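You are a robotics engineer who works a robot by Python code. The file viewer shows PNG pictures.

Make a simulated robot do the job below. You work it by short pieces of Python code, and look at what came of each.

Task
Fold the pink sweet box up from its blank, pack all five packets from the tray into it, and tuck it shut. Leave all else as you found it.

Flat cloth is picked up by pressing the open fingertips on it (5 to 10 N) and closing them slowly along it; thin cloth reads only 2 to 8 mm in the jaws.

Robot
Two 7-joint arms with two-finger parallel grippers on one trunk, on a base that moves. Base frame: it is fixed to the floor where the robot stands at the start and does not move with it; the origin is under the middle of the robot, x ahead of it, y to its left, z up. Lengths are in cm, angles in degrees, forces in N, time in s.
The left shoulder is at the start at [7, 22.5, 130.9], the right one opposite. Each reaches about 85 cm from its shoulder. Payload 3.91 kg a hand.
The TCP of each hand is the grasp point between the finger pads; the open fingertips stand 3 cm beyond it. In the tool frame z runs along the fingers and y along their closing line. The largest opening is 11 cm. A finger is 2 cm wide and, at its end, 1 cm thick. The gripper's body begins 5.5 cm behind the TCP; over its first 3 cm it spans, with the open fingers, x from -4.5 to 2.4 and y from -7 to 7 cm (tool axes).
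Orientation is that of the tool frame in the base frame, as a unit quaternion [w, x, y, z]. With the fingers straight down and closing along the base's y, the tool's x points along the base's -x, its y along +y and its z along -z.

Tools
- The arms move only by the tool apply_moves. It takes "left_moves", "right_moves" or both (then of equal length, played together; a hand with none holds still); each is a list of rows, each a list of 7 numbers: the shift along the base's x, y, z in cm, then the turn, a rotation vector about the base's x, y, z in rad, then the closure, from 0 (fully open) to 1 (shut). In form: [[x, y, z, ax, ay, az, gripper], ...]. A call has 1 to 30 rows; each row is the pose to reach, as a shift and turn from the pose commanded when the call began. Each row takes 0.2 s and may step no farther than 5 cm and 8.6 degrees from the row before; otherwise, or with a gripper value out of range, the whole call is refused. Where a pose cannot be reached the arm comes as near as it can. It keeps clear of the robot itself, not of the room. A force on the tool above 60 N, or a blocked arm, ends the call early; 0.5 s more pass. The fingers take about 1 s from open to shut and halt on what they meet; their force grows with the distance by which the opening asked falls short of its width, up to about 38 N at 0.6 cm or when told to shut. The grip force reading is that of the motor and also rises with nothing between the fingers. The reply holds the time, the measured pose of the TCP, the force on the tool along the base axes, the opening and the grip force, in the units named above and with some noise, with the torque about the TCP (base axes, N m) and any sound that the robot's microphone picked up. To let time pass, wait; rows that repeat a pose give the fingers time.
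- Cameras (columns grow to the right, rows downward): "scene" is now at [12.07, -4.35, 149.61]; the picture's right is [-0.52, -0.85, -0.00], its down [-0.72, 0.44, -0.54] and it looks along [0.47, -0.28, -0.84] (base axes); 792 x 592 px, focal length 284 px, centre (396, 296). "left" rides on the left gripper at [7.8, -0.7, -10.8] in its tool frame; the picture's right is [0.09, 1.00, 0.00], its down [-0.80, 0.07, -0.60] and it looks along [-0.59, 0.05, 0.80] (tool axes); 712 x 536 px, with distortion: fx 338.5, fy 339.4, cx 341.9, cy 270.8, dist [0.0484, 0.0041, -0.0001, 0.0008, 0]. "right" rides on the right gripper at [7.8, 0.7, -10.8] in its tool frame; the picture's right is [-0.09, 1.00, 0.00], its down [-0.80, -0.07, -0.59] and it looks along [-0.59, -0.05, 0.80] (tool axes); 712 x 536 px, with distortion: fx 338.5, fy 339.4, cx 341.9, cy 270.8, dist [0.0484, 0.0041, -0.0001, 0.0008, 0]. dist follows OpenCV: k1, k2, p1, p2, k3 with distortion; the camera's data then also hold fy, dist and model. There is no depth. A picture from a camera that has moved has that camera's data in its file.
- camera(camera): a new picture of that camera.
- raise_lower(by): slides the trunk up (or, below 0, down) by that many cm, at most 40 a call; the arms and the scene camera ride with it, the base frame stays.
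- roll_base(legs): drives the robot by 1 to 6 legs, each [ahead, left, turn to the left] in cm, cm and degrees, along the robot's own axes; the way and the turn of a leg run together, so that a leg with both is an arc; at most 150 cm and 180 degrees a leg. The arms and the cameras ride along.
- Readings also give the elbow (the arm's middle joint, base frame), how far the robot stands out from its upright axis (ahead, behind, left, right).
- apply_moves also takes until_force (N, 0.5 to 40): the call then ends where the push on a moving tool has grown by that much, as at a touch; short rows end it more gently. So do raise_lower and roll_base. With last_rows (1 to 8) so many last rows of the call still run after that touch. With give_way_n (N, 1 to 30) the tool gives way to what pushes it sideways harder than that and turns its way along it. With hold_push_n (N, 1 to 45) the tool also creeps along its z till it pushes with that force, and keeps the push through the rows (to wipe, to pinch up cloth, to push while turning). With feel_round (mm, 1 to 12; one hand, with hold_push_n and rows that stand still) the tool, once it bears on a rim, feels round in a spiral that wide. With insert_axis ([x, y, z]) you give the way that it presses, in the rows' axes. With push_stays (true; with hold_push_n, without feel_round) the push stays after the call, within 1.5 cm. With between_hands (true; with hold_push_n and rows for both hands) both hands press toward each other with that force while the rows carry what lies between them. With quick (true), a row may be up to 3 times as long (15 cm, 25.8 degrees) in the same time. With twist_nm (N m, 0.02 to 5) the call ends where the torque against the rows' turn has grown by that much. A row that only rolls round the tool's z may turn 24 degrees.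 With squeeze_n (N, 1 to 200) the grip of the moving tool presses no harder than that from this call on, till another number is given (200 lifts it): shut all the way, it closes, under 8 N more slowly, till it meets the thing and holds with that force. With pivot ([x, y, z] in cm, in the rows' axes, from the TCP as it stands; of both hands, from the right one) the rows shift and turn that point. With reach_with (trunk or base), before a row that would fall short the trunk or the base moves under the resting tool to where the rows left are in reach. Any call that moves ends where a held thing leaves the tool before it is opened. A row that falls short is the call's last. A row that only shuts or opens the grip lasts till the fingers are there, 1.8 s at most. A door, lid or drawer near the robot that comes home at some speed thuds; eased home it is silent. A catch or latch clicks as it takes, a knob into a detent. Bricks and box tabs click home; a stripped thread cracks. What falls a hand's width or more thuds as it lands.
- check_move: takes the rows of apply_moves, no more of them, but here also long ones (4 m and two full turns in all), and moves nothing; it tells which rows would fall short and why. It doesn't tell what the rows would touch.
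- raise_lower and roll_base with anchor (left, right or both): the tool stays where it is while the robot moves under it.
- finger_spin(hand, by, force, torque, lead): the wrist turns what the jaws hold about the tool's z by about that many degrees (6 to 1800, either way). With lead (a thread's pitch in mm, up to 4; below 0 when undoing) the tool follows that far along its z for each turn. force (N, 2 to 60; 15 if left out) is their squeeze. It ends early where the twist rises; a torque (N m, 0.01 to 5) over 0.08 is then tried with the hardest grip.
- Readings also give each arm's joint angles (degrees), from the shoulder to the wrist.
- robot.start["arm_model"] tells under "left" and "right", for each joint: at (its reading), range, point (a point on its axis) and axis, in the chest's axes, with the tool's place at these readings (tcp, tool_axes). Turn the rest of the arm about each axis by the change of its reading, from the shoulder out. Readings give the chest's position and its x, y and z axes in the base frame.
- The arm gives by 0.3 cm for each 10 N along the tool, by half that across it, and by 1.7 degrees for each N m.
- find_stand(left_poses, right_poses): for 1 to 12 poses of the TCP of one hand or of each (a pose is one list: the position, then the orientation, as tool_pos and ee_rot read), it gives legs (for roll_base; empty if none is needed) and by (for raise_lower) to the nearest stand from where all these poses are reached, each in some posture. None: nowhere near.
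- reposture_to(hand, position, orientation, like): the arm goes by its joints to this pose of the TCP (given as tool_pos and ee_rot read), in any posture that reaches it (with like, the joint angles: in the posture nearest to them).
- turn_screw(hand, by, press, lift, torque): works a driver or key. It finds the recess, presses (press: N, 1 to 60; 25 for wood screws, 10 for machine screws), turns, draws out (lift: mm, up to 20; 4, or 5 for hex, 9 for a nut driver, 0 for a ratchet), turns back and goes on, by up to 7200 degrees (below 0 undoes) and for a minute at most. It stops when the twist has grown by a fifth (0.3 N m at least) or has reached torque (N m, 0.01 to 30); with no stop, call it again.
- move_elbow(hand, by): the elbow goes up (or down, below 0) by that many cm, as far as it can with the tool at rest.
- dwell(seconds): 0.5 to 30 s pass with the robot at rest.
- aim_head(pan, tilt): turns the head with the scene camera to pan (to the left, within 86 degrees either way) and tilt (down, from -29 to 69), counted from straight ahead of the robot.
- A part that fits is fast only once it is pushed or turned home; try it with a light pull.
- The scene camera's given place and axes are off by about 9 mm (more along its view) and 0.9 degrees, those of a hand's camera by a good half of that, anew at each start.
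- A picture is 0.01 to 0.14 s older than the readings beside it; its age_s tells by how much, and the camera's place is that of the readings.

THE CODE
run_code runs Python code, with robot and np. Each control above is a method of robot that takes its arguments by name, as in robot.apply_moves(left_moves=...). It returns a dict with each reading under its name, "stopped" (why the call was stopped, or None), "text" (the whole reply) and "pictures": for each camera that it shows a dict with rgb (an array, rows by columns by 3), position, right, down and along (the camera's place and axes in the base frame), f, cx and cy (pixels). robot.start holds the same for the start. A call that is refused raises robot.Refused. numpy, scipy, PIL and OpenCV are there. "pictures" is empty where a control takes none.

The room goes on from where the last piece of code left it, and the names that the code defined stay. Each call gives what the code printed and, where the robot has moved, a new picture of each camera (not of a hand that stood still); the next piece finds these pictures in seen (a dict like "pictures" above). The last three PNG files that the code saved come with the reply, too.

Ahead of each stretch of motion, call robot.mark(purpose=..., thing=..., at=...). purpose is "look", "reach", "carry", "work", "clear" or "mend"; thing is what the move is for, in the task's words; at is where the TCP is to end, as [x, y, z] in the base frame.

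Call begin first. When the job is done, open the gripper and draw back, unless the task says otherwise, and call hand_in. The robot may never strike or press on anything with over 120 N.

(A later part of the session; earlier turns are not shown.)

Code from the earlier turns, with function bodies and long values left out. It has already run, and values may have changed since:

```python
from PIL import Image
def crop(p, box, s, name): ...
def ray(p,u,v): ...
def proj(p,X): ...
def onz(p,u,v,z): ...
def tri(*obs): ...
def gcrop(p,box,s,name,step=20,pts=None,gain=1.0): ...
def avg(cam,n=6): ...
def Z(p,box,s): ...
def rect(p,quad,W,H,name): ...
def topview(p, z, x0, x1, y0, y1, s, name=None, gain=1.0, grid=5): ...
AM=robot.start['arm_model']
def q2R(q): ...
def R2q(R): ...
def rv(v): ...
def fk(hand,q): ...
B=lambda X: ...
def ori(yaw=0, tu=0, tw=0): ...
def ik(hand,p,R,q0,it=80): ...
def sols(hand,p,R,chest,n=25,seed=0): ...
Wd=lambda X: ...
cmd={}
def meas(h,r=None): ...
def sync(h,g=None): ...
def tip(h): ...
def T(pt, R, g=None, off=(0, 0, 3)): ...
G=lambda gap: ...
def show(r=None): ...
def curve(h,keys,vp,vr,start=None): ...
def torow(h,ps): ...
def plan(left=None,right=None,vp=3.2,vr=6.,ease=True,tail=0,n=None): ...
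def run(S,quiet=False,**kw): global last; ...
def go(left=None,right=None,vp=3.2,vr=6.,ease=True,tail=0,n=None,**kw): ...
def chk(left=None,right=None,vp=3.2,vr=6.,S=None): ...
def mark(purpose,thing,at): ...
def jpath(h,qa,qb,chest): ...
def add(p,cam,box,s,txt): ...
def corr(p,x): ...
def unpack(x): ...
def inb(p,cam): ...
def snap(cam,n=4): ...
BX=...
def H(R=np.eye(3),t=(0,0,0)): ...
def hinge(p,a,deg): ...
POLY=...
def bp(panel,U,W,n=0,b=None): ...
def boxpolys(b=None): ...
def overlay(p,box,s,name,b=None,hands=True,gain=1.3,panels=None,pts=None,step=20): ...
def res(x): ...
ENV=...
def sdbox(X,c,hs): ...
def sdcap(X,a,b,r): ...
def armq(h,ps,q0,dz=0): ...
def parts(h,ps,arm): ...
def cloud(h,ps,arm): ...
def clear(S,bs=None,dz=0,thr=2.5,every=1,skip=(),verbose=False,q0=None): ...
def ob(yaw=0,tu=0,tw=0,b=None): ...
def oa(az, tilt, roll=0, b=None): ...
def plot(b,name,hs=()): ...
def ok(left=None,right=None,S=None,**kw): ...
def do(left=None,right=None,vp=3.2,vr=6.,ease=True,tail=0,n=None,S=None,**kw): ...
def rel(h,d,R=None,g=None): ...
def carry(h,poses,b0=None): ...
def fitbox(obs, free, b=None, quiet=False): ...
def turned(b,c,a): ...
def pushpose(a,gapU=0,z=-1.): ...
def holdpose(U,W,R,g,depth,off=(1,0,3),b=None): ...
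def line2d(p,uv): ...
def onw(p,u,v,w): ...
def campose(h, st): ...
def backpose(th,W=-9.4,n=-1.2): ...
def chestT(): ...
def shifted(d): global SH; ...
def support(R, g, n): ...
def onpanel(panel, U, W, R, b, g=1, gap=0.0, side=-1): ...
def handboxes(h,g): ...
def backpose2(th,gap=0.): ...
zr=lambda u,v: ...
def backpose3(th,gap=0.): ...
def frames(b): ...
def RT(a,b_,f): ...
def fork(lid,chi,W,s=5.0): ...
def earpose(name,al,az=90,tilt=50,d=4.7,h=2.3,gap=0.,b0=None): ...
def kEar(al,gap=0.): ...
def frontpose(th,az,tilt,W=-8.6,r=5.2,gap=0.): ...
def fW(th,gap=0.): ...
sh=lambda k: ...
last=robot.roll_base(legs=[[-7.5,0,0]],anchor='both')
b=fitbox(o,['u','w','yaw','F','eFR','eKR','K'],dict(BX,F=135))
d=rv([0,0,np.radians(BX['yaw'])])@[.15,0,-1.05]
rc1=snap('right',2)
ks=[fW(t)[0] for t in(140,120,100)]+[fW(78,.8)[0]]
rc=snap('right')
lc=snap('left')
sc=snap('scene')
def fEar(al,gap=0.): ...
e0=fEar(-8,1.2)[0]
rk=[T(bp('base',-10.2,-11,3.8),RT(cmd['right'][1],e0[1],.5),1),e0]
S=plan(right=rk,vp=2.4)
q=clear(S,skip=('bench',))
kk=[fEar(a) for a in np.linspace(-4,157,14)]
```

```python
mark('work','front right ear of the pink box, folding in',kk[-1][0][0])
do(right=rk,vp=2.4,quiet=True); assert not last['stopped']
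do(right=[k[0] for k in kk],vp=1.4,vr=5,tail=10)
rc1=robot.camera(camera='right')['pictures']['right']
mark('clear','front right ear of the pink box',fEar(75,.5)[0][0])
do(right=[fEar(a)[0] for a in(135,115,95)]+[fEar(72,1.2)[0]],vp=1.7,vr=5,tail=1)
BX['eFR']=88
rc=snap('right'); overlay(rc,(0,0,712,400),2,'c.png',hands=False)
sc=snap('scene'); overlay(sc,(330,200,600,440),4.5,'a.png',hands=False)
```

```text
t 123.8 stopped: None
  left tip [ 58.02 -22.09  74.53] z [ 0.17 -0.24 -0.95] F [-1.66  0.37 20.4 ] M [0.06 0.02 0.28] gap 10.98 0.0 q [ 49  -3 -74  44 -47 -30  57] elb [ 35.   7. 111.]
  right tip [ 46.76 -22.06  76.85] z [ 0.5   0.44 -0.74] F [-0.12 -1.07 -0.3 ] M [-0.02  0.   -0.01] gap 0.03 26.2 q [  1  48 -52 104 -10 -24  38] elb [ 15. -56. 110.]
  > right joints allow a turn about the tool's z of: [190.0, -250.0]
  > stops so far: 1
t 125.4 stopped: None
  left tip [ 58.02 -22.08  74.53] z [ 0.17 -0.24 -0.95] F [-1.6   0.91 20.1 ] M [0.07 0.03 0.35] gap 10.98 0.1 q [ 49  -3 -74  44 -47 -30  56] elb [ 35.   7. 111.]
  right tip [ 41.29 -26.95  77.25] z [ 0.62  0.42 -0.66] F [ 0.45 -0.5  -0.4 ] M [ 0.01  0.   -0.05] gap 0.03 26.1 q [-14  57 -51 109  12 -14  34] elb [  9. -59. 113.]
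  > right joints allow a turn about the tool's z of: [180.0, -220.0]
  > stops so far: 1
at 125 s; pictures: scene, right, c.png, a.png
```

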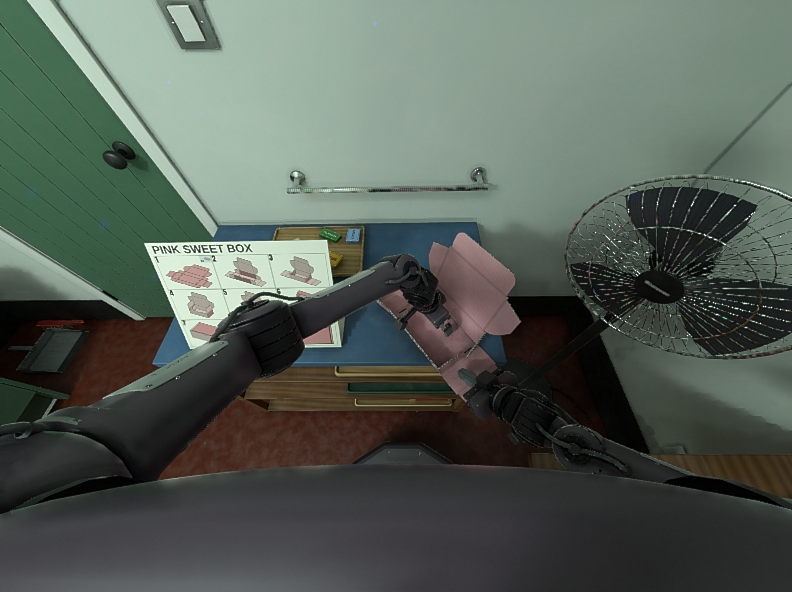

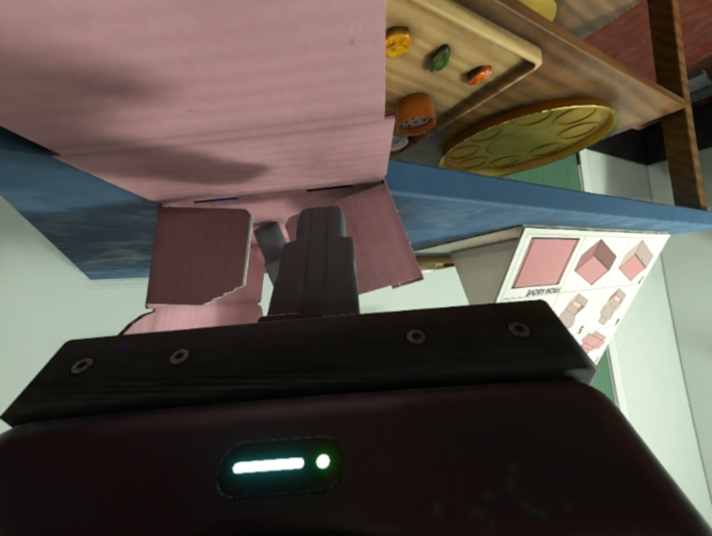

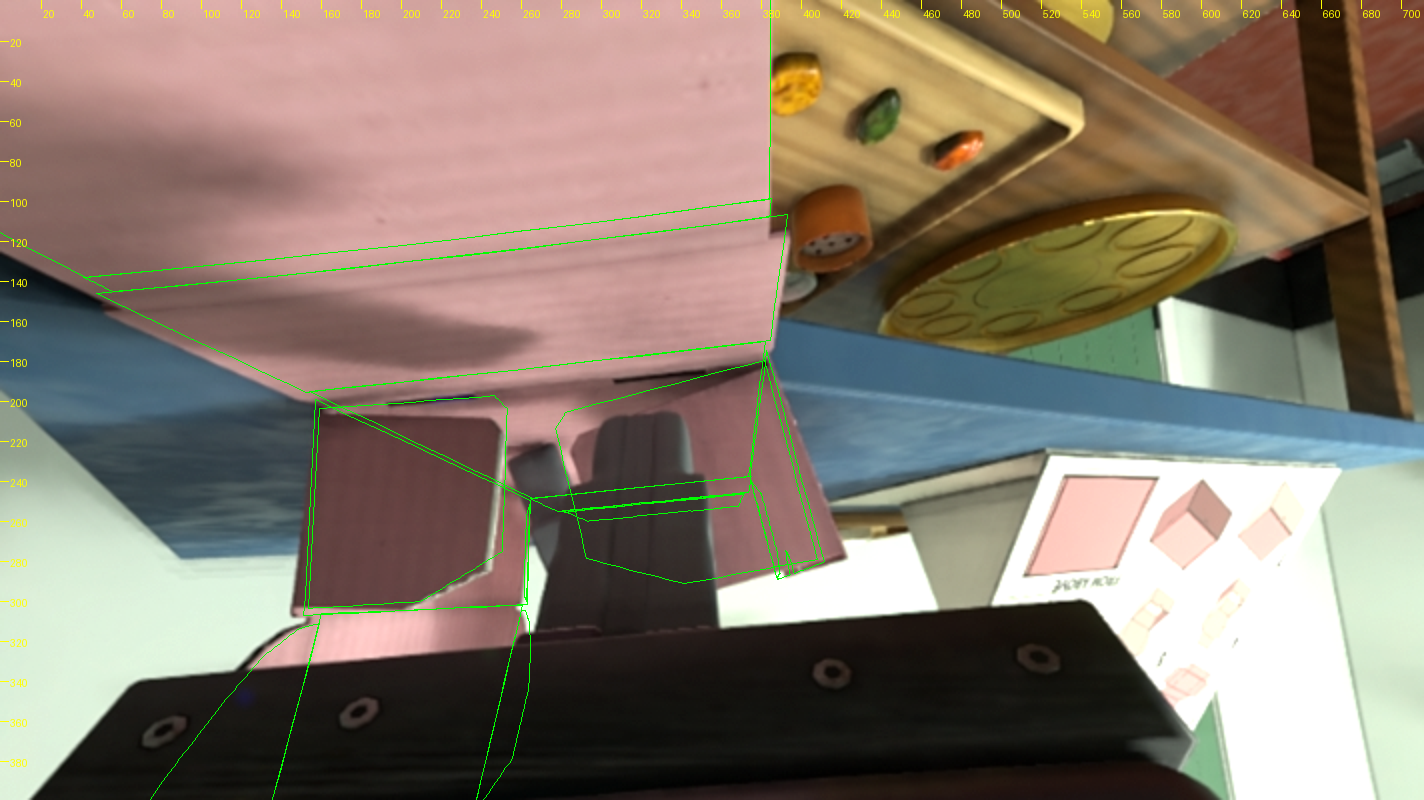

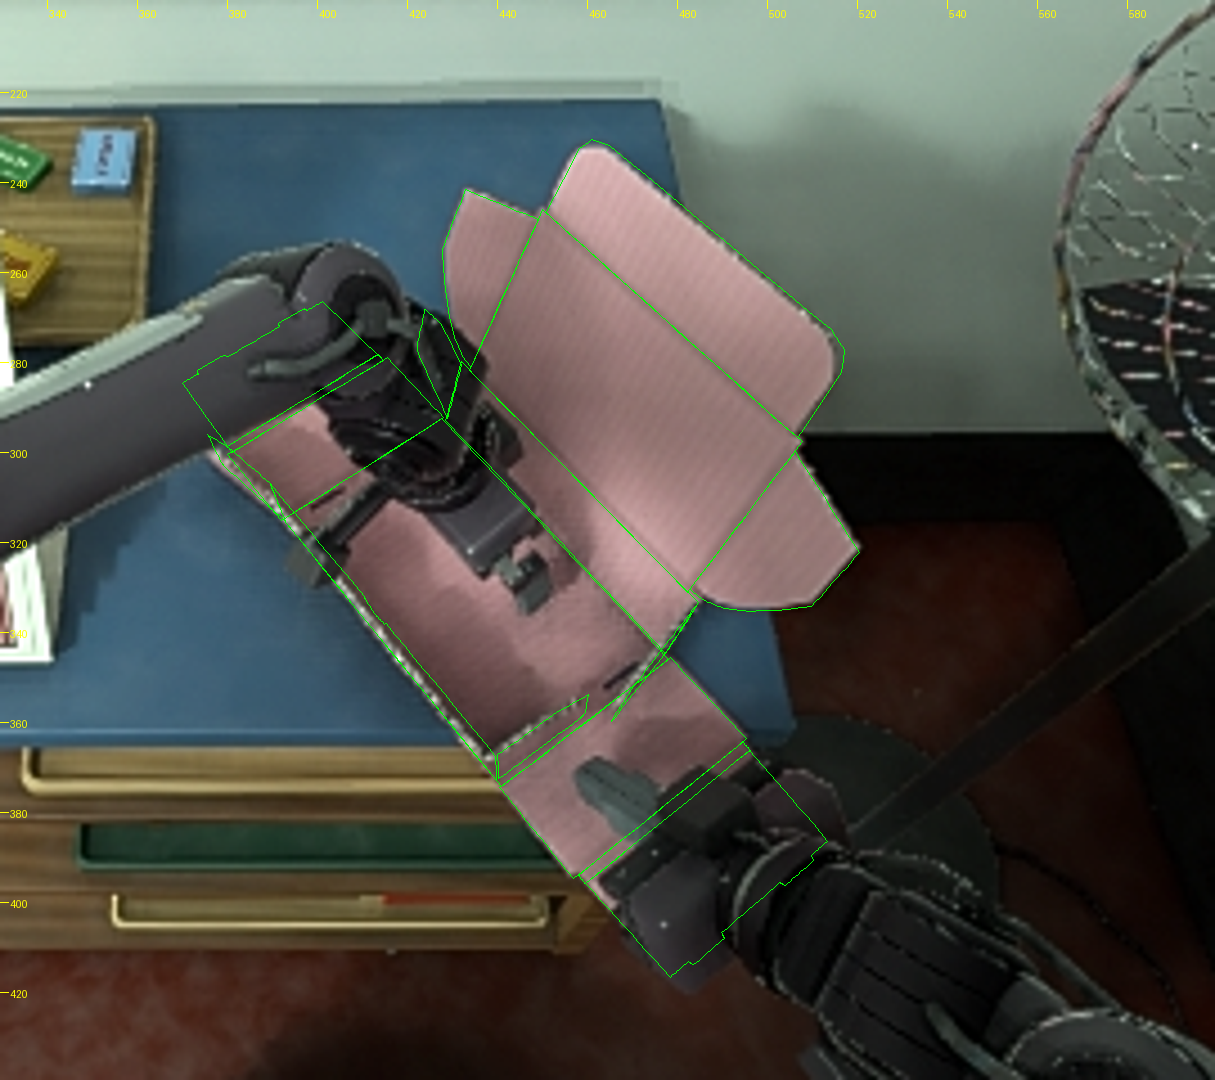

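```python
BX.update(F=74,K=81,lid=-9,eFR=88,eKR=79)
def fingpoly(a):
    V=np.array([(a,-5.5),(a,3),(a+.65,3),(a+.9,2.85),(a+1,2.6),(a+1,1.45),(a+1.33,1.2),(a+1.45,-5.5)]); out=[]
    for i in range(len(V)-1): out+=list(V[i]+(V[i+1]-V[i])*np.linspace(0,1,max(2,int(np.linalg.norm(V[i+1]-V[i])/.05)))[:,None])
    return np.array(out)
def sideR(sd,t,b=None):
    # closing line in the plane across the side wall, camera toward the box's front; returns R and the sign of the inner finger
    return (oa(90,t,0,b)@rv([0,0,np.pi/2]),1) if sd=='R' else (oa(-90,t,0,b)@rv([0,0,-np.pi/2]),-1)
def sidepose(sd,th,be,t,d,gap,U=-.3,off=0.,b0=None):
    b=dict(b0 or BX); sg=1 if sd=='L' else -1
    b['o'+sd]=th; b['s'+sd]=be/2; b['i'+sd]=be/2
    if th>70:
        f=np.clip((be-30)/80,0,1)
        for w in 'FK': b[w]=b[w]+(89-b[w])*f; b['e'+w+sd]=max(b['e'+w+sd],min(th+1,90))
    R,s=sideR(sd,t,b); M=frames(b)['i'+sd]; P=fingpoly(gap/2)
    pts=np.c_[np.zeros(len(P)),s*P[:,0],P[:,1]]-[0,s*(gap/2+.5),3]
    loc=pts@R.T@M[:3,:3]; rad=d+sg*loc[:,1]
    n=-(loc[rad<=6.2,2].max()+.1+off)
    X=(M@[U,sg*(17.8+d),n,1])[:3]
    return T(X,R,G(gap),off=(0,s*(gap/2+.5),3)),b
def outerW(ps,sd,b):
    s=sideR(sd,0,b)[1]; a=5.5*(1-ps[2]); return (np.linalg.inv(frames(b)['base'])@np.r_[ps[0]+ps[1]@[0,-s*a,3],1])[1:3]
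SEQ=[(0,0,48,4.3),(10,0,48,4.4),(22,0,48,4.4),(35,1,48,4.4),(48,2,48,4.4),(62,3,48,4.5),(76,4,48,4.6),(90,6,48,4.7),(93,22,46,4.7),(93,40,43,4.6),(93,58,40,4.3),(92,75,36,3.9),(91,90,31,3.7),(90,103,26,3.9),(90,116,20,4.3),(90,127,13,4.8),(90,136,5,5.4)]
kk=[sidepose('R',*x,4.5) for x in SEQ]
for x,k in zip(SEQ,kk): print(x,outerW(k[0],'R',k[1]))
Rh=oa(0,24); pl,Rl=meas('left')
hold=holdpose(1.5,8.2,Rh,0,.8+.6)
cmd['left'][0]=cmd['left'][0]+[0,0,.6]; hold=holdpose(1.5,8.2,Rh,0,.8)
lk=[holdpose(1.5,2.9,cmd['left'][1],0,-.45),holdpose(1.5,7.8,Rh,0,-.45),hold]
s0=sidepose('R',0,0,48,4.3,4.5,off=1.)[0]; toB=lambda v:rv([0,0,np.radians(BX['yaw'])])@np.array(v,float)
sa=(s0[0]+toB([0,-3.2,.8]),s0[1],s0[2])
rk=[T(bp('base',-2,-19,5),RT(cmd['right'][1],s0[1],.4),.85),T(bp('base',-.5,-26.5,2.5),RT(cmd['right'][1],s0[1],.9),G(4.5)),sa,s0]
S=plan(left=lk,right=rk,vp=2.4); q=clear(S,skip=('bench','base','oL')); print(ok(S=S))
clear({'right':[k[0] for k in kk],'left':[hold]*len(kk)},[k[1] for k in kk],q0=q,skip=('base','bench','oL'))
print(ok(right=rk+[k[0] for k in kk]))
```

```text
(0, 0, 48, 4.3) [-25.45  -6.67]
(10, 0, 48, 4.4) [-25.77  -3.91]
(22, 0, 48, 4.4) [-25.37  -0.98]
(35, 1, 48, 4.4) [-24.16   1.97]
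(48, 2, 48, 4.4) [-22.16   4.51]
(62, 3, 48, 4.5) [-19.81   6.39]
(76, 4, 48, 4.6) [-17.07   7.59]
(90, 6, 48, 4.7) [-13.99   8.04]
(93, 22, 46, 4.7) [-12.09   7.79]
(93, 40, 43, 4.6) [-10.97   7.1 ]
(93, 58, 40, 4.3) [-10.44   6.09]
(92, 75, 36, 3.9) [-10.61   5.24]
(91, 90, 31, 3.7) [-10.92   4.71]
(90, 103, 26, 3.9) [-11.     4.27]
(90, 116, 20, 4.3) [-10.97   3.7 ]
(90, 127, 13, 4.8) [-11.05   3.2 ]
(90, 136, 5, 5.4) [-11.15   2.79]
left margin (18, 'j2', 0) q end [ 50.  -0. -74.  37. -41. -20.  49.]
     F {'cam': (2.4, 20)}
right margin (27, 'j1', 14) q end [-26.  52. -42.  89.   9.   8. 119.]
     iR {'tip': (0.8, 16), 'fing': (0.8, 20)}
     shelf {'elbow': (1.9, 12), 'body': (-2.0, 17), 'carr': (-0.2, 16), 'fing': (0.7, 17), 'wrist': (-0.7, 20), 'knob': (1.5, 18), 'brk': (1.7, 19), 'j6': (2.3, 20)}
True
right margin (6, 'j5', 16) q end [ 18.  27. -36.  88. -78. -56. 165.]
     eFR {'tip': (0.1, 11), 'fing': (0.7, 16)}
     eKR {'tip': (0.1, 11), 'fing': (0.7, 16)}
     iR {'fing': (-0.0, 4), 'tip': (-0.0, 5)}
     oR {'tip': (-0.1, 11), 'fing': (0.4, 16)}
     sR {'tip': (0.1, 10), 'fing': (0.5, 16)}
     shelf {'carr': (1.7, 1), 'body': (-1.0, 1), 'wrist': (-0.0, 0), 'elbow': (2.1, 5)}
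     tuck {'j5': (1.6, 16)}
left margin (22, 'j2', 0) q end [ 50.  -0. -74.  37. -41. -20.  49.]
     F {'cam': (2.4, 0)}
True
at 125 s; pictures: scene
```

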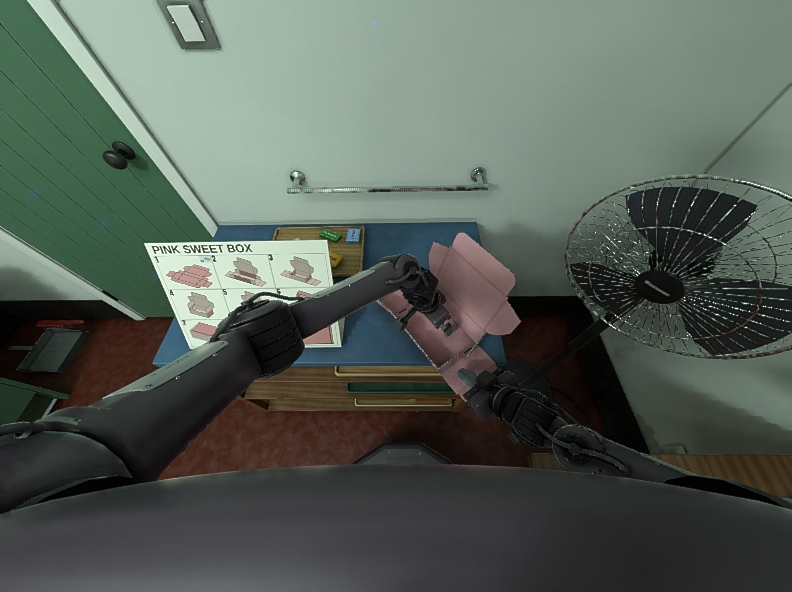

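```python
import inspect
print(BX)
sc=snap('scene',1)
overlay(sc,(330,200,600,440),4.5,'a.png',BX,True)
```

```text
{'u': 54.42920402631099, 'w': -21.492944299396964, 'yaw': -54.43296613144963, 'z': 74.28, 'F': 74, 'K': 81, 'eFR': 88, 'eFL': -8, 'eKR': 79, 'eKL': -19.098196365301035, 'oR': 0, 'oL': 0, 'sR': 0, 'sL': 0, 'iR': 0, 'iL': 0, 'lid': -9, 'tuck': 0, 'dR': 0, 'dL': 0}
at 125 s; pictures: a.png
```

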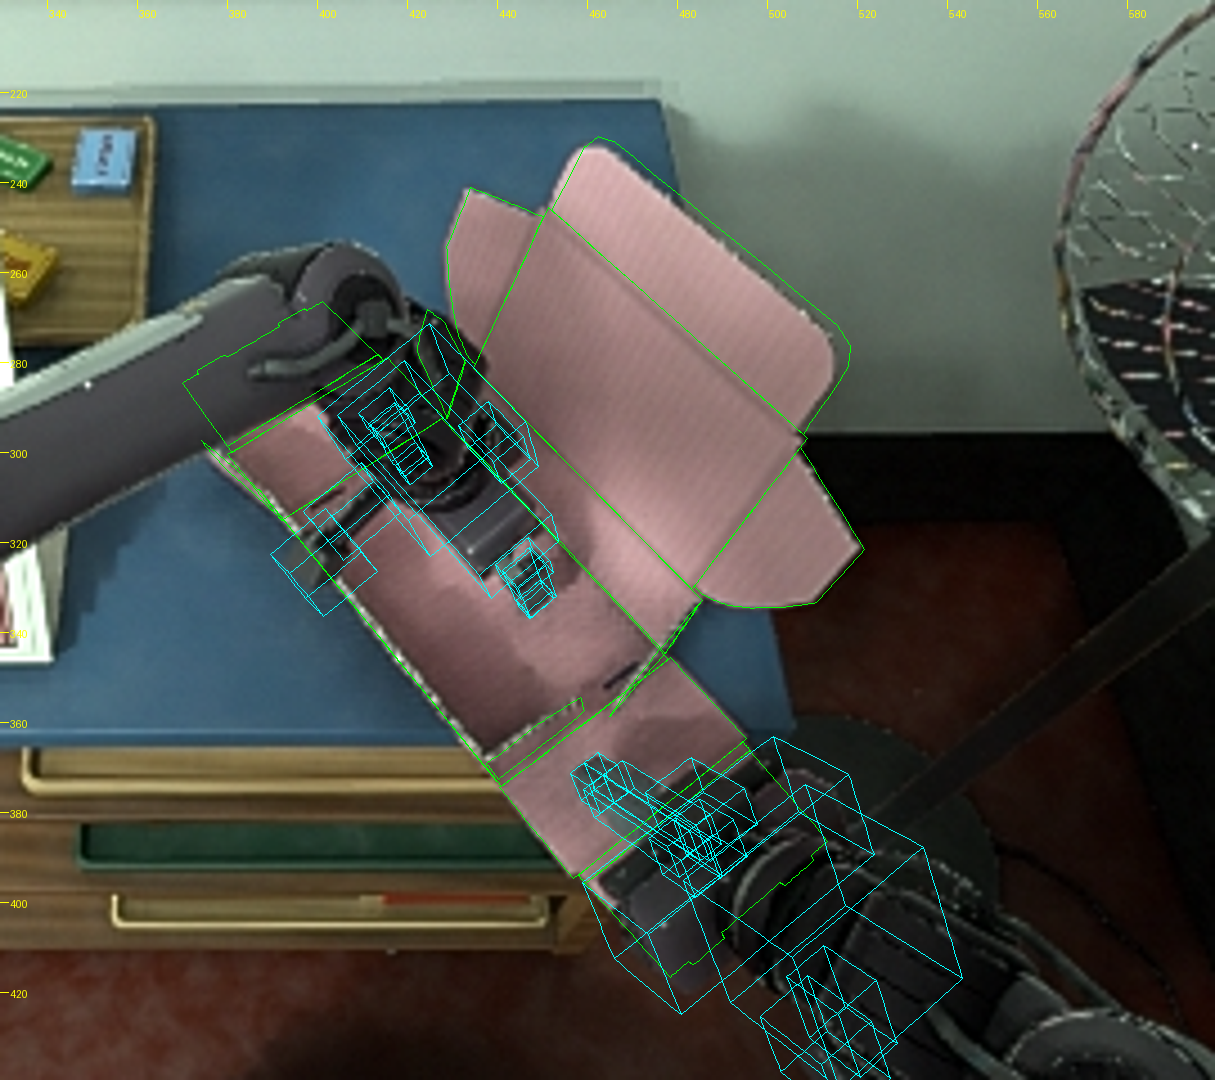

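```python
sc=snap('scene',2); Image.fromarray(np.clip(sc['rgb']*1.2,0,255).astype(np.uint8)).resize((1584,1184),Image.BICUBIC).save('a.png')
pr=snap('right',1); overlay(pr,(0,0,712,536),1.6,'b.png',BX,False)
pl=snap('left',1); overlay(pl,(0,0,712,536),1.6,'c.png',BX,False)
for k,v in POLY.items(): print(k,np.round(v,1).tolist())
print({k:(v.min(0).round(),v.max(0).round()) for k,v in ENV.items()})
print(AM['right']['range'],AM['left']['range'])
```

```text
base [[-6.6, -10.9], [6.6, -10.9], [6.6, 10.9], [-6.6, 10.9]]
F [[-6.6, -10.6], [-6.6, 10.6], [-12.9, 10.6], [-12.9, 1.0], [-12.2, 0.8], [-11.9, 0.0], [-12.2, -0.8], [-12.9, -1.0], [-12.9, -10.6]]
K [[6.6, -10.6], [13.0, -10.6], [13.0, 10.6], [6.6, 10.6]]
lid [[13.0, -9.7], [26.0, -9.7], [26.0, 9.7], [13.0, 9.7]]
tuck [[26.0, -9.4], [30.5, -9.2], [31.5, -8.7], [31.9, -7.6], [31.9, 7.6], [31.5, 8.7], [30.5, 9.2], [26.0, 9.4]]
eFL [[-6.9, 10.5], [-6.9, 16.4], [-7.3, 16.8], [-11.2, 16.8], [-12.6, 14.3], [-12.8, 10.5]]
eKL [[6.9, 10.5], [6.9, 16.4], [7.3, 16.8], [11.2, 16.8], [12.6, 14.3], [12.8, 10.5]]
oL [[-6.8, 10.9], [6.8, 10.9], [6.8, 17.2], [-6.8, 17.2]]
sL [[-6.4, 17.2], [6.4, 17.2], [6.4, 17.8], [-6.4, 17.8]]
iL [[-6.4, 17.8], [6.4, 17.8], [6.1, 24.0], [4.8, 24.0], [4.6, 24.3], [2.4, 24.3], [2.2, 24.0], [-2.2, 24.0], [-2.4, 24.3], [-4.6, 24.3], [-4.8, 24.0], [-6.1, 24.0]]
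dL [[13.3, 9.7], [13.4, 10.6], [14.1, 11.8], [15.2, 12.8], [16.8, 14.0], [18.7, 15.2], [23.4, 15.2], [25.3, 9.7]]
eFR [[-6.9, -10.5], [-6.9, -16.4], [-7.3, -16.8], [-11.2, -16.8], [-12.6, -14.3], [-12.8, -10.5]]
eKR [[6.9, -10.5], [6.9, -16.4], [7.3, -16.8], [11.2, -16.8], [12.6, -14.3], [12.8, -10.5]]
oR [[-6.8, -10.9], [6.8, -10.9], [6.8, -17.2], [-6.8, -17.2]]
sR [[-6.4, -17.2], [6.4, -17.2], [6.4, -17.8], [-6.4, -17.8]]
iR [[-6.4, -17.8], [6.4, -17.8], [6.1, -24.0], [4.8, -24.0], [4.6, -24.3], [2.4, -24.3], [2.2, -24.0], [-2.2, -24.0], [-2.4, -24.3], [-4.6, -24.3], [-4.8, -24.0], [-6.1, -24.0]]
dR [[13.3, -9.7], [13.4, -10.6], [14.1, -11.8], [15.2, -12.8], [16.8, -14.0], [18.7, -15.2], [23.4, -15.2], [25.3, -9.7]]
{'fan': (array([ 37., -80.,  78.]), array([ 70., -52., 120.])), 'sheet': (array([49.,  4., 74.]), array([ 65.,  46., 100.])), 'rail': (array([ 90., -40.,  94.]), array([90., 21., 94.])), 'wall': (array([ 98., -44.,  74.]), array([ 98.,  38., 124.])), 'bench': (array([ 45., -40.,  74.]), array([97., 29., 74.])), 'benchside': (array([ 45., -40.,  55.]), array([97., 29., 72.])), 'shelf': (array([ -25., -100.,   55.]), array([ 24., -40., 121.]))}
[[-66.0, 170.0], [-23.0, 147.0], [-147.0, 147.0], [2.0, 144.0], [-84.0, 84.0], [-115.0, 115.0], [-172.0, 172.0]] [[-66.0, 170.0], [-23.0, 147.0], [-147.0, 147.0], [2.0, 144.0], [-84.0, 84.0], [-115.0, 115.0], [-172.0, 172.0]]
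at 125 s; pictures: a.png, b.png, c.png
```

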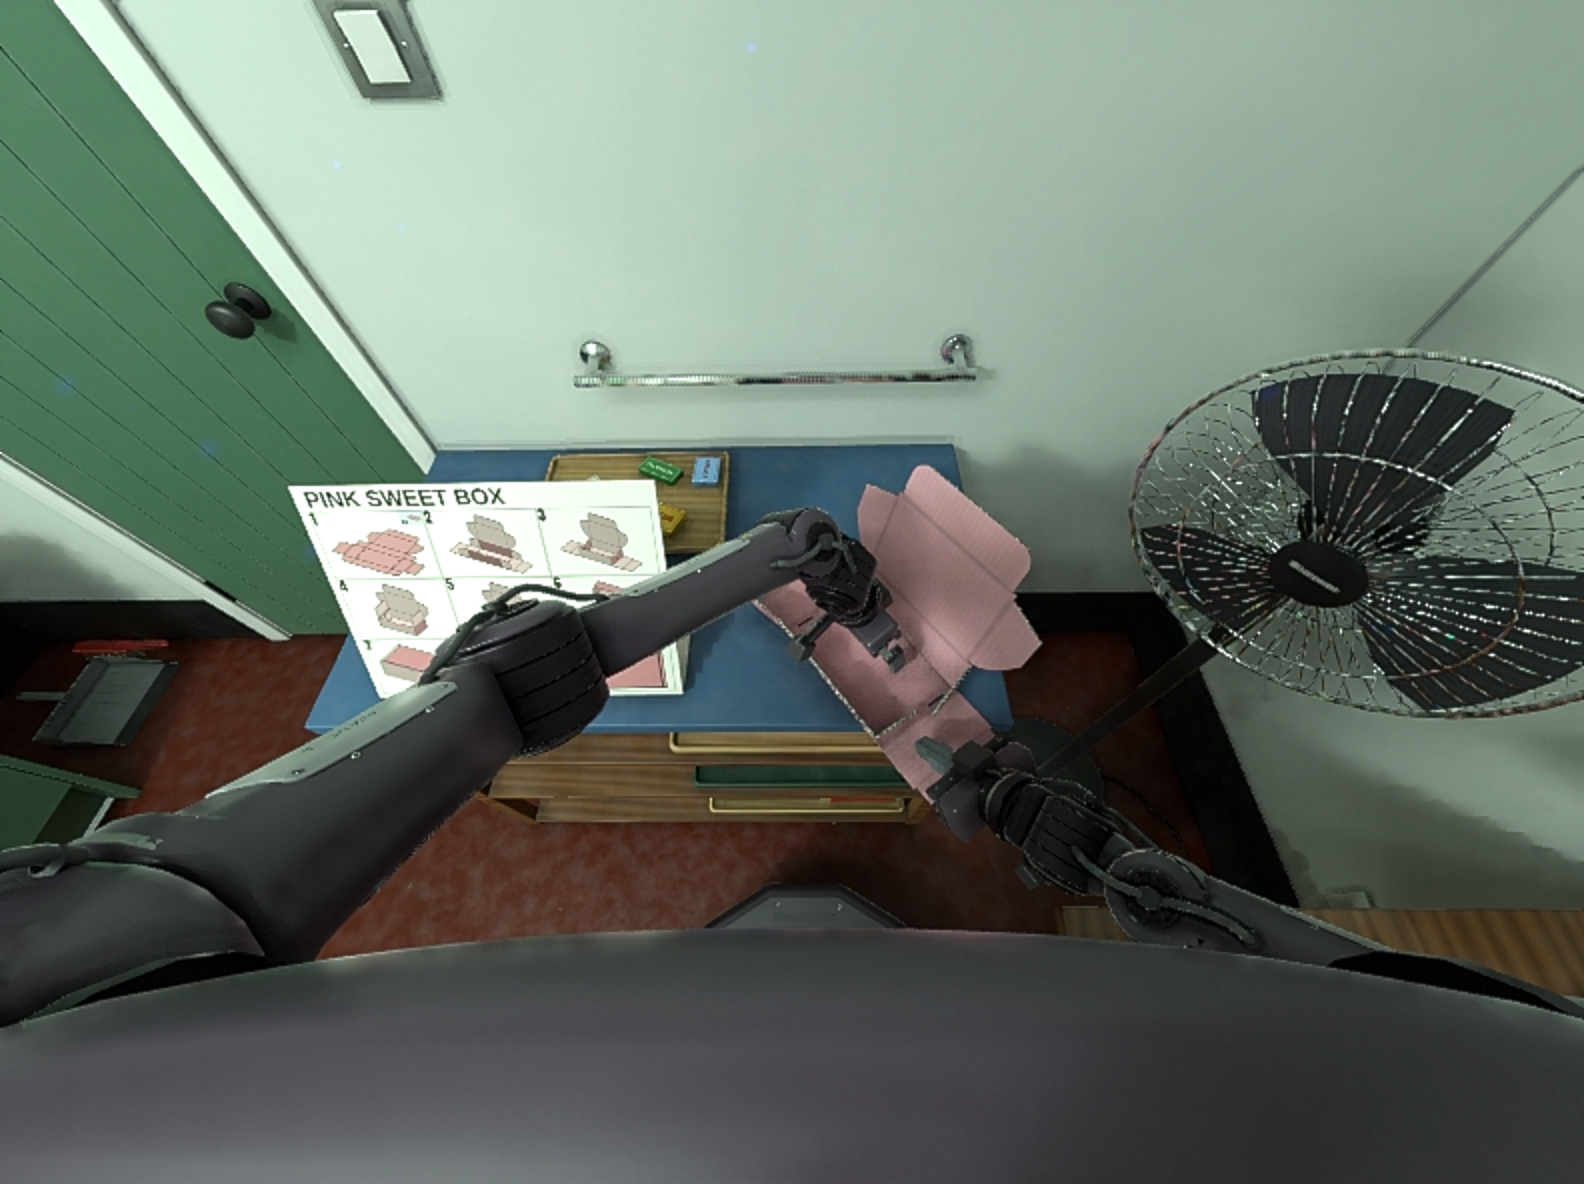

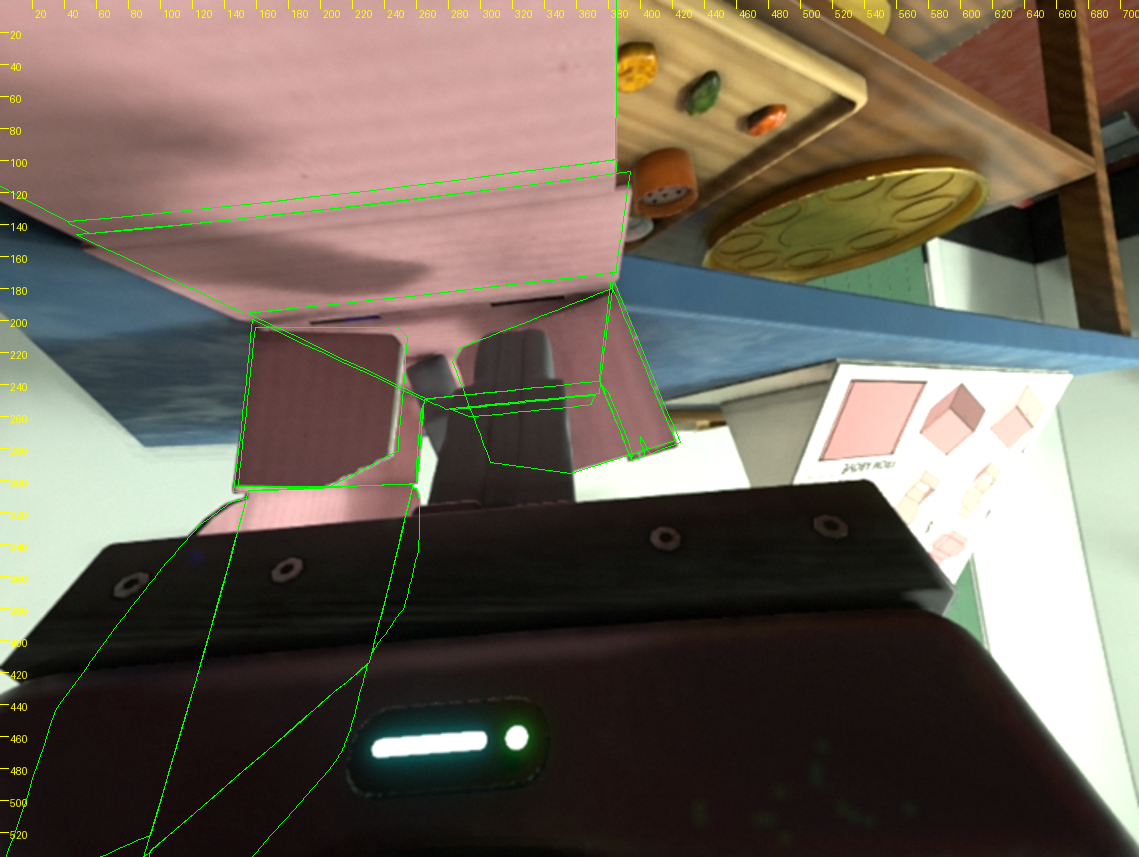

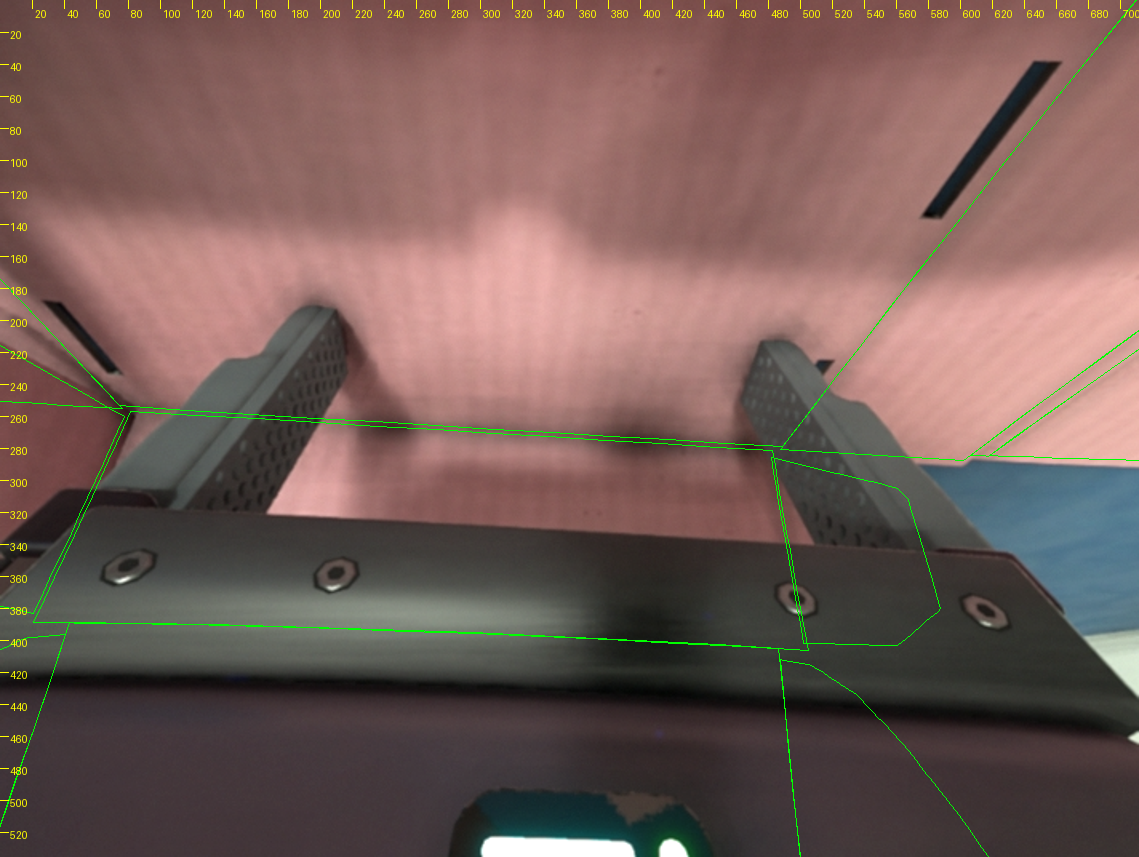

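```python
from scipy.optimize import brentq
def swivel(h,ps,q0,dzs,dz=0):
    # postures along the null space with the elbow's height changed by dzs
    out={}
    c,Rc=chestT()
    for tgt in dzs:
        q=np.array(q0,float); q,e,pts,ax=armq(h,ps,q,dz); z0=pts[3][2]
        for it in range(400):
            q,e,pts,ax=armq(h,ps,q,dz); err=z0+tgt-pts[3][2]
            if abs(err)<.1: break
            J=np.array([np.r_[np.cross(ax[i],ps[0]-pts[i])/30,ax[i]] for i in range(7)]).T
            nv=np.linalg.svd(J)[2][-1]; de=sum(nv[i]*np.cross(ax[i],pts[3]-pts[i])[2] for i in range(3))
            q=q+np.degrees(nv*np.clip(err/de,-.03,.03))
        out[tgt]=(q.copy(),pts[3].copy(),e)
    return out
sw=swivel('right',cmd['right'],last['right_joint angles'],[0,-3,-6,-9,-12,-14])
for k,v in sw.items(): print(k,v[0].round(),v[1].round(),round(v[2],2))
```

```text
0 [-14.  56. -51. 108.  11. -13.  35.] [  9. -58. 113.] 0.01
-3 [-31.  42. -24. 108.  -5. -12.  21.] [  2. -54. 110.] 0.01
-6 [-37.  21.  -5. 107. -23. -15.   5.] [ -3. -45. 107.] 0.0
-9 [-33. -13.  22. 105. -49. -28. -19.] [ -3. -29. 105.] 0.0
-12 [-33. -13.  22. 105. -49. -28. -19.] [ -3. -29. 105.] 0.0
-14 [-33. -13.  22. 105. -49. -28. -19.] [ -3. -29. 105.] 0.0
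at 125 s; pictures: none, as the robot has not moved
```

```python
def sidepose(sd,th,be,t,d,gap,U=-.3,off=0.,b0=None,skew=0):
    b=dict(b0 or BX); sg=1 if sd=='L' else -1
    b['o'+sd]=th; b['s'+sd]=be/2; b['i'+sd]=be/2
    if th>70:
        f=np.clip((be-30)/80,0,1)
        for w in 'FK': b[w]=b[w]+(89-b[w])*f; b['e'+w+sd]=max(b['e'+w+sd],min(th+1,90))
    R,s=sideR(sd,t,b); R=rv([0,0,np.radians(sg*skew)])@R; M=frames(b)['i'+sd]; P=fingpoly(gap/2)
    pts=np.vstack([np.c_[np.full(len(P),x),s*P[:,0],P[:,1]] for x in(-.9,0,.9)])-[0,s*(gap/2+.5),3]
    loc=pts@R.T@M[:3,:3]; rad=d+sg*loc[:,1]
    n=-(loc[rad<=6.2,2].max()+.1+off)
    X=(M@[U,sg*(17.8+d),n,1])[:3]
    return T(X,R,G(gap),off=(0,s*(gap/2+.5),3)),b
GP=4.5
for be,t in[(40,43),(58,39),(58,36),(75,33),(75,30),(90,28),(90,24),(103,22),(103,18),(116,15),(127,9),(136,3),(140,0)]:
    print(be,t,[(d,outerW(sidepose('R',91,be,t,d,GP)[0],'R',BX).round(1).tolist()) for d in(3.3,3.8,4.3,4.8,5.3)])
```

```text
40 43 [(3.3, [-12.2, 6.2]), (3.8, [-11.9, 6.6]), (4.3, [-11.5, 7.0]), (4.8, [-11.2, 7.4]), (5.3, [-10.9, 7.7])]
58 39 [(3.3, [-11.7, 5.8]), (3.8, [-11.2, 6.0]), (4.3, [-10.8, 6.3]), (4.8, [-10.4, 6.5]), (5.3, [-9.9, 6.8])]
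58 36 [(3.3, [-11.8, 5.9]), (3.8, [-11.4, 6.2]), (4.3, [-10.9, 6.5]), (4.8, [-10.5, 6.7]), (5.3, [-10.1, 7.0])]
75 33 [(3.3, [-11.5, 5.4]), (3.8, [-11.0, 5.5]), (4.3, [-10.5, 5.6]), (4.8, [-10.0, 5.7]), (5.3, [-9.5, 5.8])]
75 30 [(3.3, [-11.6, 5.6]), (3.8, [-11.1, 5.7]), (4.3, [-10.6, 5.8]), (4.8, [-10.2, 5.9]), (5.3, [-9.7, 6.0])]
90 28 [(3.3, [-11.5, 4.9]), (3.8, [-11.0, 4.9]), (4.3, [-10.5, 4.9]), (4.8, [-10.0, 4.9]), (5.3, [-9.5, 4.9])]
90 24 [(3.3, [-11.6, 5.2]), (3.8, [-11.1, 5.2]), (4.3, [-10.6, 5.2]), (4.8, [-10.1, 5.2]), (5.3, [-9.6, 5.2])]
103 22 [(3.3, [-11.6, 4.6]), (3.8, [-11.1, 4.5]), (4.3, [-10.6, 4.4]), (4.8, [-10.2, 4.3]), (5.3, [-9.7, 4.2])]
103 18 [(3.3, [-11.7, 4.9]), (3.8, [-11.3, 4.8]), (4.3, [-10.8, 4.7]), (4.8, [-10.3, 4.6]), (5.3, [-9.8, 4.5])]
116 15 [(3.3, [-11.9, 4.5]), (3.8, [-11.5, 4.2]), (4.3, [-11.0, 4.0]), (4.8, [-10.6, 3.8]), (5.3, [-10.1, 3.6])]
127 9 [(3.3, [-12.2, 4.4]), (3.8, [-11.8, 4.1]), (4.3, [-11.4, 3.8]), (4.8, [-11.0, 3.4]), (5.3, [-10.7, 3.1])]
136 3 [(3.3, [-12.5, 4.4]), (3.8, [-12.2, 4.1]), (4.3, [-11.9, 3.7]), (4.8, [-11.5, 3.3]), (5.3, [-11.2, 3.0])]
140 0 [(3.3, [-12.7, 4.5]), (3.8, [-12.4, 4.1]), (4.3, [-12.1, 3.7]), (4.8, [-11.7, 3.3]), (5.3, [-11.4, 2.9])]
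at 125 s; pictures: none, as the robot has not moved
```

```python
GP=5.0
SEQ=[(0,0,48,4.3,28,.4),(10,0,48,4.4,26,.4),(22,0,48,4.4,20,.3),(35,1,48,4.4,13,.1),(48,2,47,4.4,6,0),(62,3,46,4.5,1,-.1),(76,4,45,4.6,0,-.2),(90,6,44,4.7,0,-.2),(93,22,42,4.7,0,-.2),(93,40,39,4.6,0,-.2),(93,58,35,4.3,0,-.2),(92,75,30,4.1,0,-.2),(91,90,25,4.1,0,-.2),(90,103,19,4.3,0,-.2),(90,116,13,4.7,0,-.2),(90,127,7,5.1,0,-.2),(90,136,2,5.4,0,-.2)]
def sidekeys(sd,seq,b0=None): return [sidepose(sd,th,be,t,d,GP,U,0,b0,sk) for th,be,t,d,sk,U in seq]
kk=sidekeys('R',SEQ)
for s,(ps,b) in zip(SEQ,kk): print(s[:3],ps[0].round(1),outerW(ps,'R',BX).round(1))
hold=holdpose(1.5,8.2,oa(0,24),0,0.8)
sav={h:list(cmd[h]) for h in cmd}
qL=armq('left',hold,last['left_joint angles'])[0]
for dzE in(0,-3,-6):
    print('== elbow',dzE)
    q0=sw[dzE][0]
    for a in np.linspace(0,1,8): q0=armq('right',(sav['right'][0]*(1-a)+kk[0][0][0]*a,RT(sav['right'][1],kk[0][0][1],a),0),q0)[0]
    print(q0.round())
    cmd['left']=list(hold)
    clear({'right':[k[0] for k in kk]},[k[1] for k in kk],q0={'right':q0,'left':qL},thr=4,skip=('iR',))
    cmd['left']=sav['left']
```

```text
(0, 0, 48) [ 32.5 -35.2  70.4] [-25.3  -7.7]
(10, 0, 48) [ 32.2 -35.6  73.4] [-25.8  -4.8]
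(22, 0, 48) [ 32.5 -35.7  76.5] [-25.6  -1.6]
(35, 1, 48) [ 33.6 -35.4  79.6] [-24.5   1.5]
(48, 2, 47) [ 35.3 -34.6  82.2] [-22.7   4.1]
(62, 3, 46) [ 37.5 -33.4  84.3] [-20.3   6.1]
(76, 4, 45) [ 39.7 -31.8  85.6] [-17.6   7.4]
(90, 6, 44) [ 42.2 -30.   86.1] [-14.6   7.9]
(93, 22, 42) [ 43.8 -28.8  85.9] [-12.7   7.7]
(93, 40, 39) [ 44.9 -28.   85.2] [-11.6   7.1]
(93, 58, 35) [ 45.6 -27.6  84.3] [-11.1   6.1]
(92, 75, 30) [ 45.8 -27.4  83.6] [-11.1   5.4]
(91, 90, 25) [ 46.  -27.3  83. ] [-11.2   4.9]
(90, 103, 19) [ 46.2 -27.1  82.5] [-11.3   4.5]
(90, 116, 13) [ 46.6 -26.9  81.7] [-11.3   4. ]
(90, 127, 7) [ 46.7 -26.7  81. ] [-11.4   3.4]
(90, 136, 2) [ 46.8 -26.7  80.4] [-11.7   3. ]
== elbow 0
[-37.  33. -30.  93.  23.  -4. 117.]
right margin (0, 'j5', 16) q end [ 21.  25. -36.  85. -84. -57. 169.]
     dR {'knob': (3.3, 16)}
     eFR {'tip': (0.6, 11), 'fing': (1.1, 15)}
     eKR {'tip': (0.6, 11), 'fing': (1.1, 15)}
     lid {'knob': (3.3, 16)}
     oR {'tip': (0.4, 14), 'fing': (0.7, 15)}
     other {'fing': (6.3, 15), 'body': (5.0, 16)}
     sR {'tip': (0.6, 10), 'fing': (0.9, 16)}
     shelf {'carr': (2.1, 1), 'body': (-0.0, 1), 'knob': (1.3, 0), 'wrist': (-0.3, 0), 'j6': (3.5, 0), 'elbow': (3.3, 5)}
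     tuck {'j5': (0.6, 16), 'fore': (2.5, 16)}
== elbow -3
[-45.   9.  -2.  94.  -3.  -1.  94.]
right margin (0, 'j5', 16) q end [  6.   4.  -4.  85. -84. -84. 142.]
     dR {'knob': (3.3, 16), 'j5': (2.9, 16)}
     eFR {'tip': (0.6, 11), 'fing': (1.1, 15)}
     eKR {'tip': (0.6, 11), 'fing': (1.1, 15)}
     lid {'knob': (3.3, 16), 'j5': (3.0, 16)}
     oR {'tip': (0.4, 14), 'fing': (0.7, 15)}
     other {'fing': (6.3, 15), 'body': (5.0, 16)}
     sR {'tip': (0.6, 10), 'fing': (0.9, 16)}
     shelf {'carr': (2.1, 1), 'body': (-0.0, 1), 'knob': (1.3, 0), 'wrist': (-0.3, 0), 'j6': (3.1, 0)}
     tuck {'j5': (2.1, 16), 'fore': (3.1, 16)}
== elbow -6
[-41. -12.  19.  93. -25.  -4.  74.]
right margin (11, 'j2', 0) q end [ -3.  -0.  -3.  93. -47. -89. 104.]
     dR {'knob': (3.3, 16)}
     eFR {'tip': (0.6, 11), 'fing': (1.1, 15)}
     eKR {'tip': (0.6, 11), 'fing': (1.1, 15)}
     lid {'knob': (3.3, 16)}
     oR {'tip': (0.4, 14), 'fing': (0.7, 15)}
     other {'fing': (6.3, 15), 'body': (5.0, 16)}
     sR {'tip': (0.6, 10), 'fing': (0.9, 16)}
     shelf {'carr': (2.1, 1), 'body': (-0.0, 1), 'knob': (1.3, 0), 'wrist': (-0.3, 0), 'j6': (2.8, 0)}
at 125 s; pictures: none, as the robot has not moved
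```

```python
SEQ=[(0,0,46,4.6,46,.6,0),(10,0,46,4.6,44,.6,0),(22,0,46,4.5,36,.5,1),(35,1,46,4.4,24,.3,2.6),(48,2,46,4.4,12,0,4.2),(62,3,46,4.5,3,-.1,5),(76,4,45,4.6,0,-.2,5),(90,6,44,4.7,0,-.2,5),(93,22,42,4.7,0,-.2,5),(93,40,39,4.6,0,-.2,5),(93,58,35,4.3,0,-.2,5),(92,75,30,4.1,0,-.2,5),(91,90,25,4.1,0,-.2,5),(90,103,19,4.3,0,-.2,5),(90,116,13,4.7,0,-.2,5),(90,127,7,5.1,0,-.2,5),(90,136,2,5.4,0,-.2,5)]
def sidekeys(sd,seq,b0=None): return [sidepose(sd,th,be,t,d,gp,U,0,b0,sk) for th,be,t,d,sk,U,gp in seq]
def inbox(X,b=None): return (np.linalg.inv(frames(b or BX)['base'])@np.r_[X,1])[:3]
def tipof(ps): return ps[0]+3*ps[1][:,2]
kk=sidekeys('R',SEQ)
for s,(ps,b) in zip(SEQ[:6],kk): print(s[:3],ps[0].round(1),inbox(tipof(ps)).round(1))
R0=kk[0][0][1]; t0=inbox(tipof(kk[0][0]))
rk=[T(bp('base',-3.3,-19,4.2),RT(cmd['right'][1],R0,.3),1),T(bp('base',-2.6,-25.2,3.2),RT(cmd['right'][1],R0,.85),1),T(bp('base',-2.6,-26.2,-1.0),R0,1),T(bp('base',-1.5,-24.8,t0[2]-1.0),R0,1),T(bp('base',t0[0],t0[1],t0[2]-.8),R0,1)]
lk=[rel('left',[0,0,2]),(hold[0]+[0,0,2.2],hold[1],0),hold]
S=plan(lk,rk)
sw=swivel('right',cmd['right'],last['right_joint angles'],[-4,-5,-6])
for dzE in(-4,-5,-6):
    print('== elbow',dzE)
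    q=clear(S,q0={'right':sw[dzE][0]},thr=4,skip=('base','oL'))
    cmd['left']=list(hold)
    clear({'right':[k[0] for k in kk]},[k[1] for k in kk],q0=q,thr=4,skip=('iR','oR','sR','eFR','eKR'))
    cmd['left']=sav['left']
```

```text
(0, 0, 46) [ 34.1 -34.6  71.6] [  0.4 -22.6  -4.8]
(10, 0, 46) [ 33.7 -34.9  74.8] [  0.4 -23.1  -1.6]
(22, 0, 46) [ 33.7 -34.9  77.8] [  0.1 -22.9   1.4]
(35, 1, 46) [ 34.1 -34.7  80.4] [ -0.2 -22.2   4.1]
(48, 2, 46) [ 35.3 -34.2  82.5] [ -0.4 -20.8   6.1]
(62, 3, 46) [ 37.4 -33.3  84.3] [ -0.2 -18.6   7.9]
== elbow -4
left margin (18, 'j2', 0) q end [ 50.  -0. -74.  37. -41. -20.  48.]
     F {'cam': (2.4, 26)}
     bench {'tip': (-0.3, 26), 'fing': (0.9, 26)}
     eFL {'cam': (2.9, 26)}
right margin (6, 'j1', 18) q end [-43.  -8.   2.  95.   6.  -6.  88.]
     iR {'tip': (0.7, 22), 'fing': (0.2, 26), 'carr': (0.8, 26), 'body': (1.1, 26), 'knob': (3.9, 26)}
     shelf {'knob': (2.3, 24), 'wrist': (3.4, 26)}
right margin (11, 'j5', 16) q end [  3.   1.  -1.  88. -73. -88. 128.]
     dR {'knob': (3.3, 16), 'j5': (3.4, 16)}
     lid {'knob': (3.3, 16)}
     other {'fing': (6.3, 15), 'body': (5.0, 16)}
     shelf {'knob': (3.2, 0), 'wrist': (3.6, 0), 'body': (3.3, 2)}
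     tuck {'j5': (3.8, 16)}
== elbow -5
left margin (18, 'j2', 0) q end [ 50.  -0. -74.  37. -41. -20.  48.]
     F {'cam': (2.4, 26)}
     bench {'tip': (-0.3, 26), 'fing': (0.9, 26)}
     eFL {'cam': (2.9, 26)}
right margin (6, 'j1', 18) q end [-42. -15.   8.  95.  -0.  -6.  82.]
     iR {'tip': (0.7, 22), 'fing': (0.2, 26), 'carr': (0.8, 26), 'body': (1.1, 26), 'knob': (3.9, 26)}
     shelf {'knob': (2.3, 24), 'wrist': (3.4, 26)}
right margin (8, 'j2', 0) q end [ -0.   0.  -1.  91. -60. -89. 116.]
     dR {'knob': (3.3, 16)}
     lid {'knob': (3.3, 16)}
     other {'fing': (6.3, 15), 'body': (5.0, 16)}
     shelf {'knob': (3.2, 0), 'wrist': (3.6, 0), 'body': (3.3, 2)}
== elbow -6
left margin (18, 'j2', 0) q end [ 50.  -0. -74.  37. -41. -20.  48.]
     F {'cam': (2.4, 26)}
     bench {'tip': (-0.3, 26), 'fing': (0.9, 26)}
     eFL {'cam': (2.9, 26)}
right margin (0, 'j2', 21) q end [-41. -20.  14.  95.  -5.  -6.  77.]
     iR {'tip': (0.7, 22), 'fing': (0.2, 26), 'carr': (0.8, 26), 'body': (1.1, 26), 'knob': (3.9, 26)}
     shelf {'knob': (2.3, 24), 'wrist': (3.4, 26)}
right margin (2, 'j2', 0) q end [ -2.  -0.  -2.  93. -51. -89. 108.]
     dR {'knob': (3.3, 16)}
     lid {'knob': (3.3, 16)}
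     other {'fing': (6.3, 15), 'body': (5.0, 16)}
     shelf {'knob': (3.2, 0), 'wrist': (3.6, 0), 'body': (3.3, 2)}
at 125 s; pictures: none, as the robot has not moved
```

```python
SEQ[0]=(0,0,47,5.2,45,.6,0); SEQ[1]=(10,0,47,5.0,43,.6,0); SEQ[2]=(22,0,47,4.7,36,.5,1)
kk=sidekeys('R',SEQ)
R0=kk[0][0][1]; t0=inbox(tipof(kk[0][0])); print(t0)
rk=[T(bp('base',-3.3,-19,4.2),RT(cmd['right'][1],R0,.35),1),T(bp('base',-3.0,-25.0,3.2),RT(cmd['right'][1],R0,.9),1),T(bp('base',-2.8,-25.9,-.6),R0,1),T(bp('base',-1.4,-24.7,t0[2]-.6),R0,1),T(bp('base',t0[0],t0[1],t0[2]-.8),R0,1)]
mark('reach','right side wall of the box',rk[-1][0])
last=robot.move_elbow(hand='right',by=-4); show()
S=plan(lk,rk); q=clear(S,thr=4,skip=('base','oL')); print(ok(S=S),len(S['right']))
```

```text
[  0.36 -23.24  -3.81]
t 126.7 stopped: None
  left tip [ 58.02 -22.1   74.53] z [ 0.17 -0.25 -0.95] F [-1.92  0.92 21.4 ] M [0.06 0.07 0.29] gap 10.98 0.1 q [ 49  -3 -74  43 -47 -30  56] elb [ 35.   7. 111.]
  right tip [ 41.24 -26.91  77.2 ] z [ 0.62  0.43 -0.66] F [ 0.06  0.54 -0.1 ] M [-0.   -0.03 -0.02] gap 0.03 25.8 q [-34  37 -20 109  -8 -14  17] elb [  1. -52. 110.]
  > stops so far: 1
left margin (18, 'j2', 0) q end [ 50.  -1. -74.  37. -41. -20.  48.]
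     F {'cam': (2.4, 25)}
     bench {'tip': (-0.3, 25), 'fing': (0.9, 25)}
     eFL {'cam': (2.9, 25)}
right margin (6, 'j1', 19) q end [-45.  -5.  -0.  97.   7.  -5.  91.]
     iR {'tip': (0.5, 22), 'fing': (0.2, 25), 'carr': (1.9, 25), 'body': (2.2, 25)}
     shelf {'knob': (2.2, 24), 'wrist': (3.0, 25)}
True 26
at 127 s; pictures: scene
```

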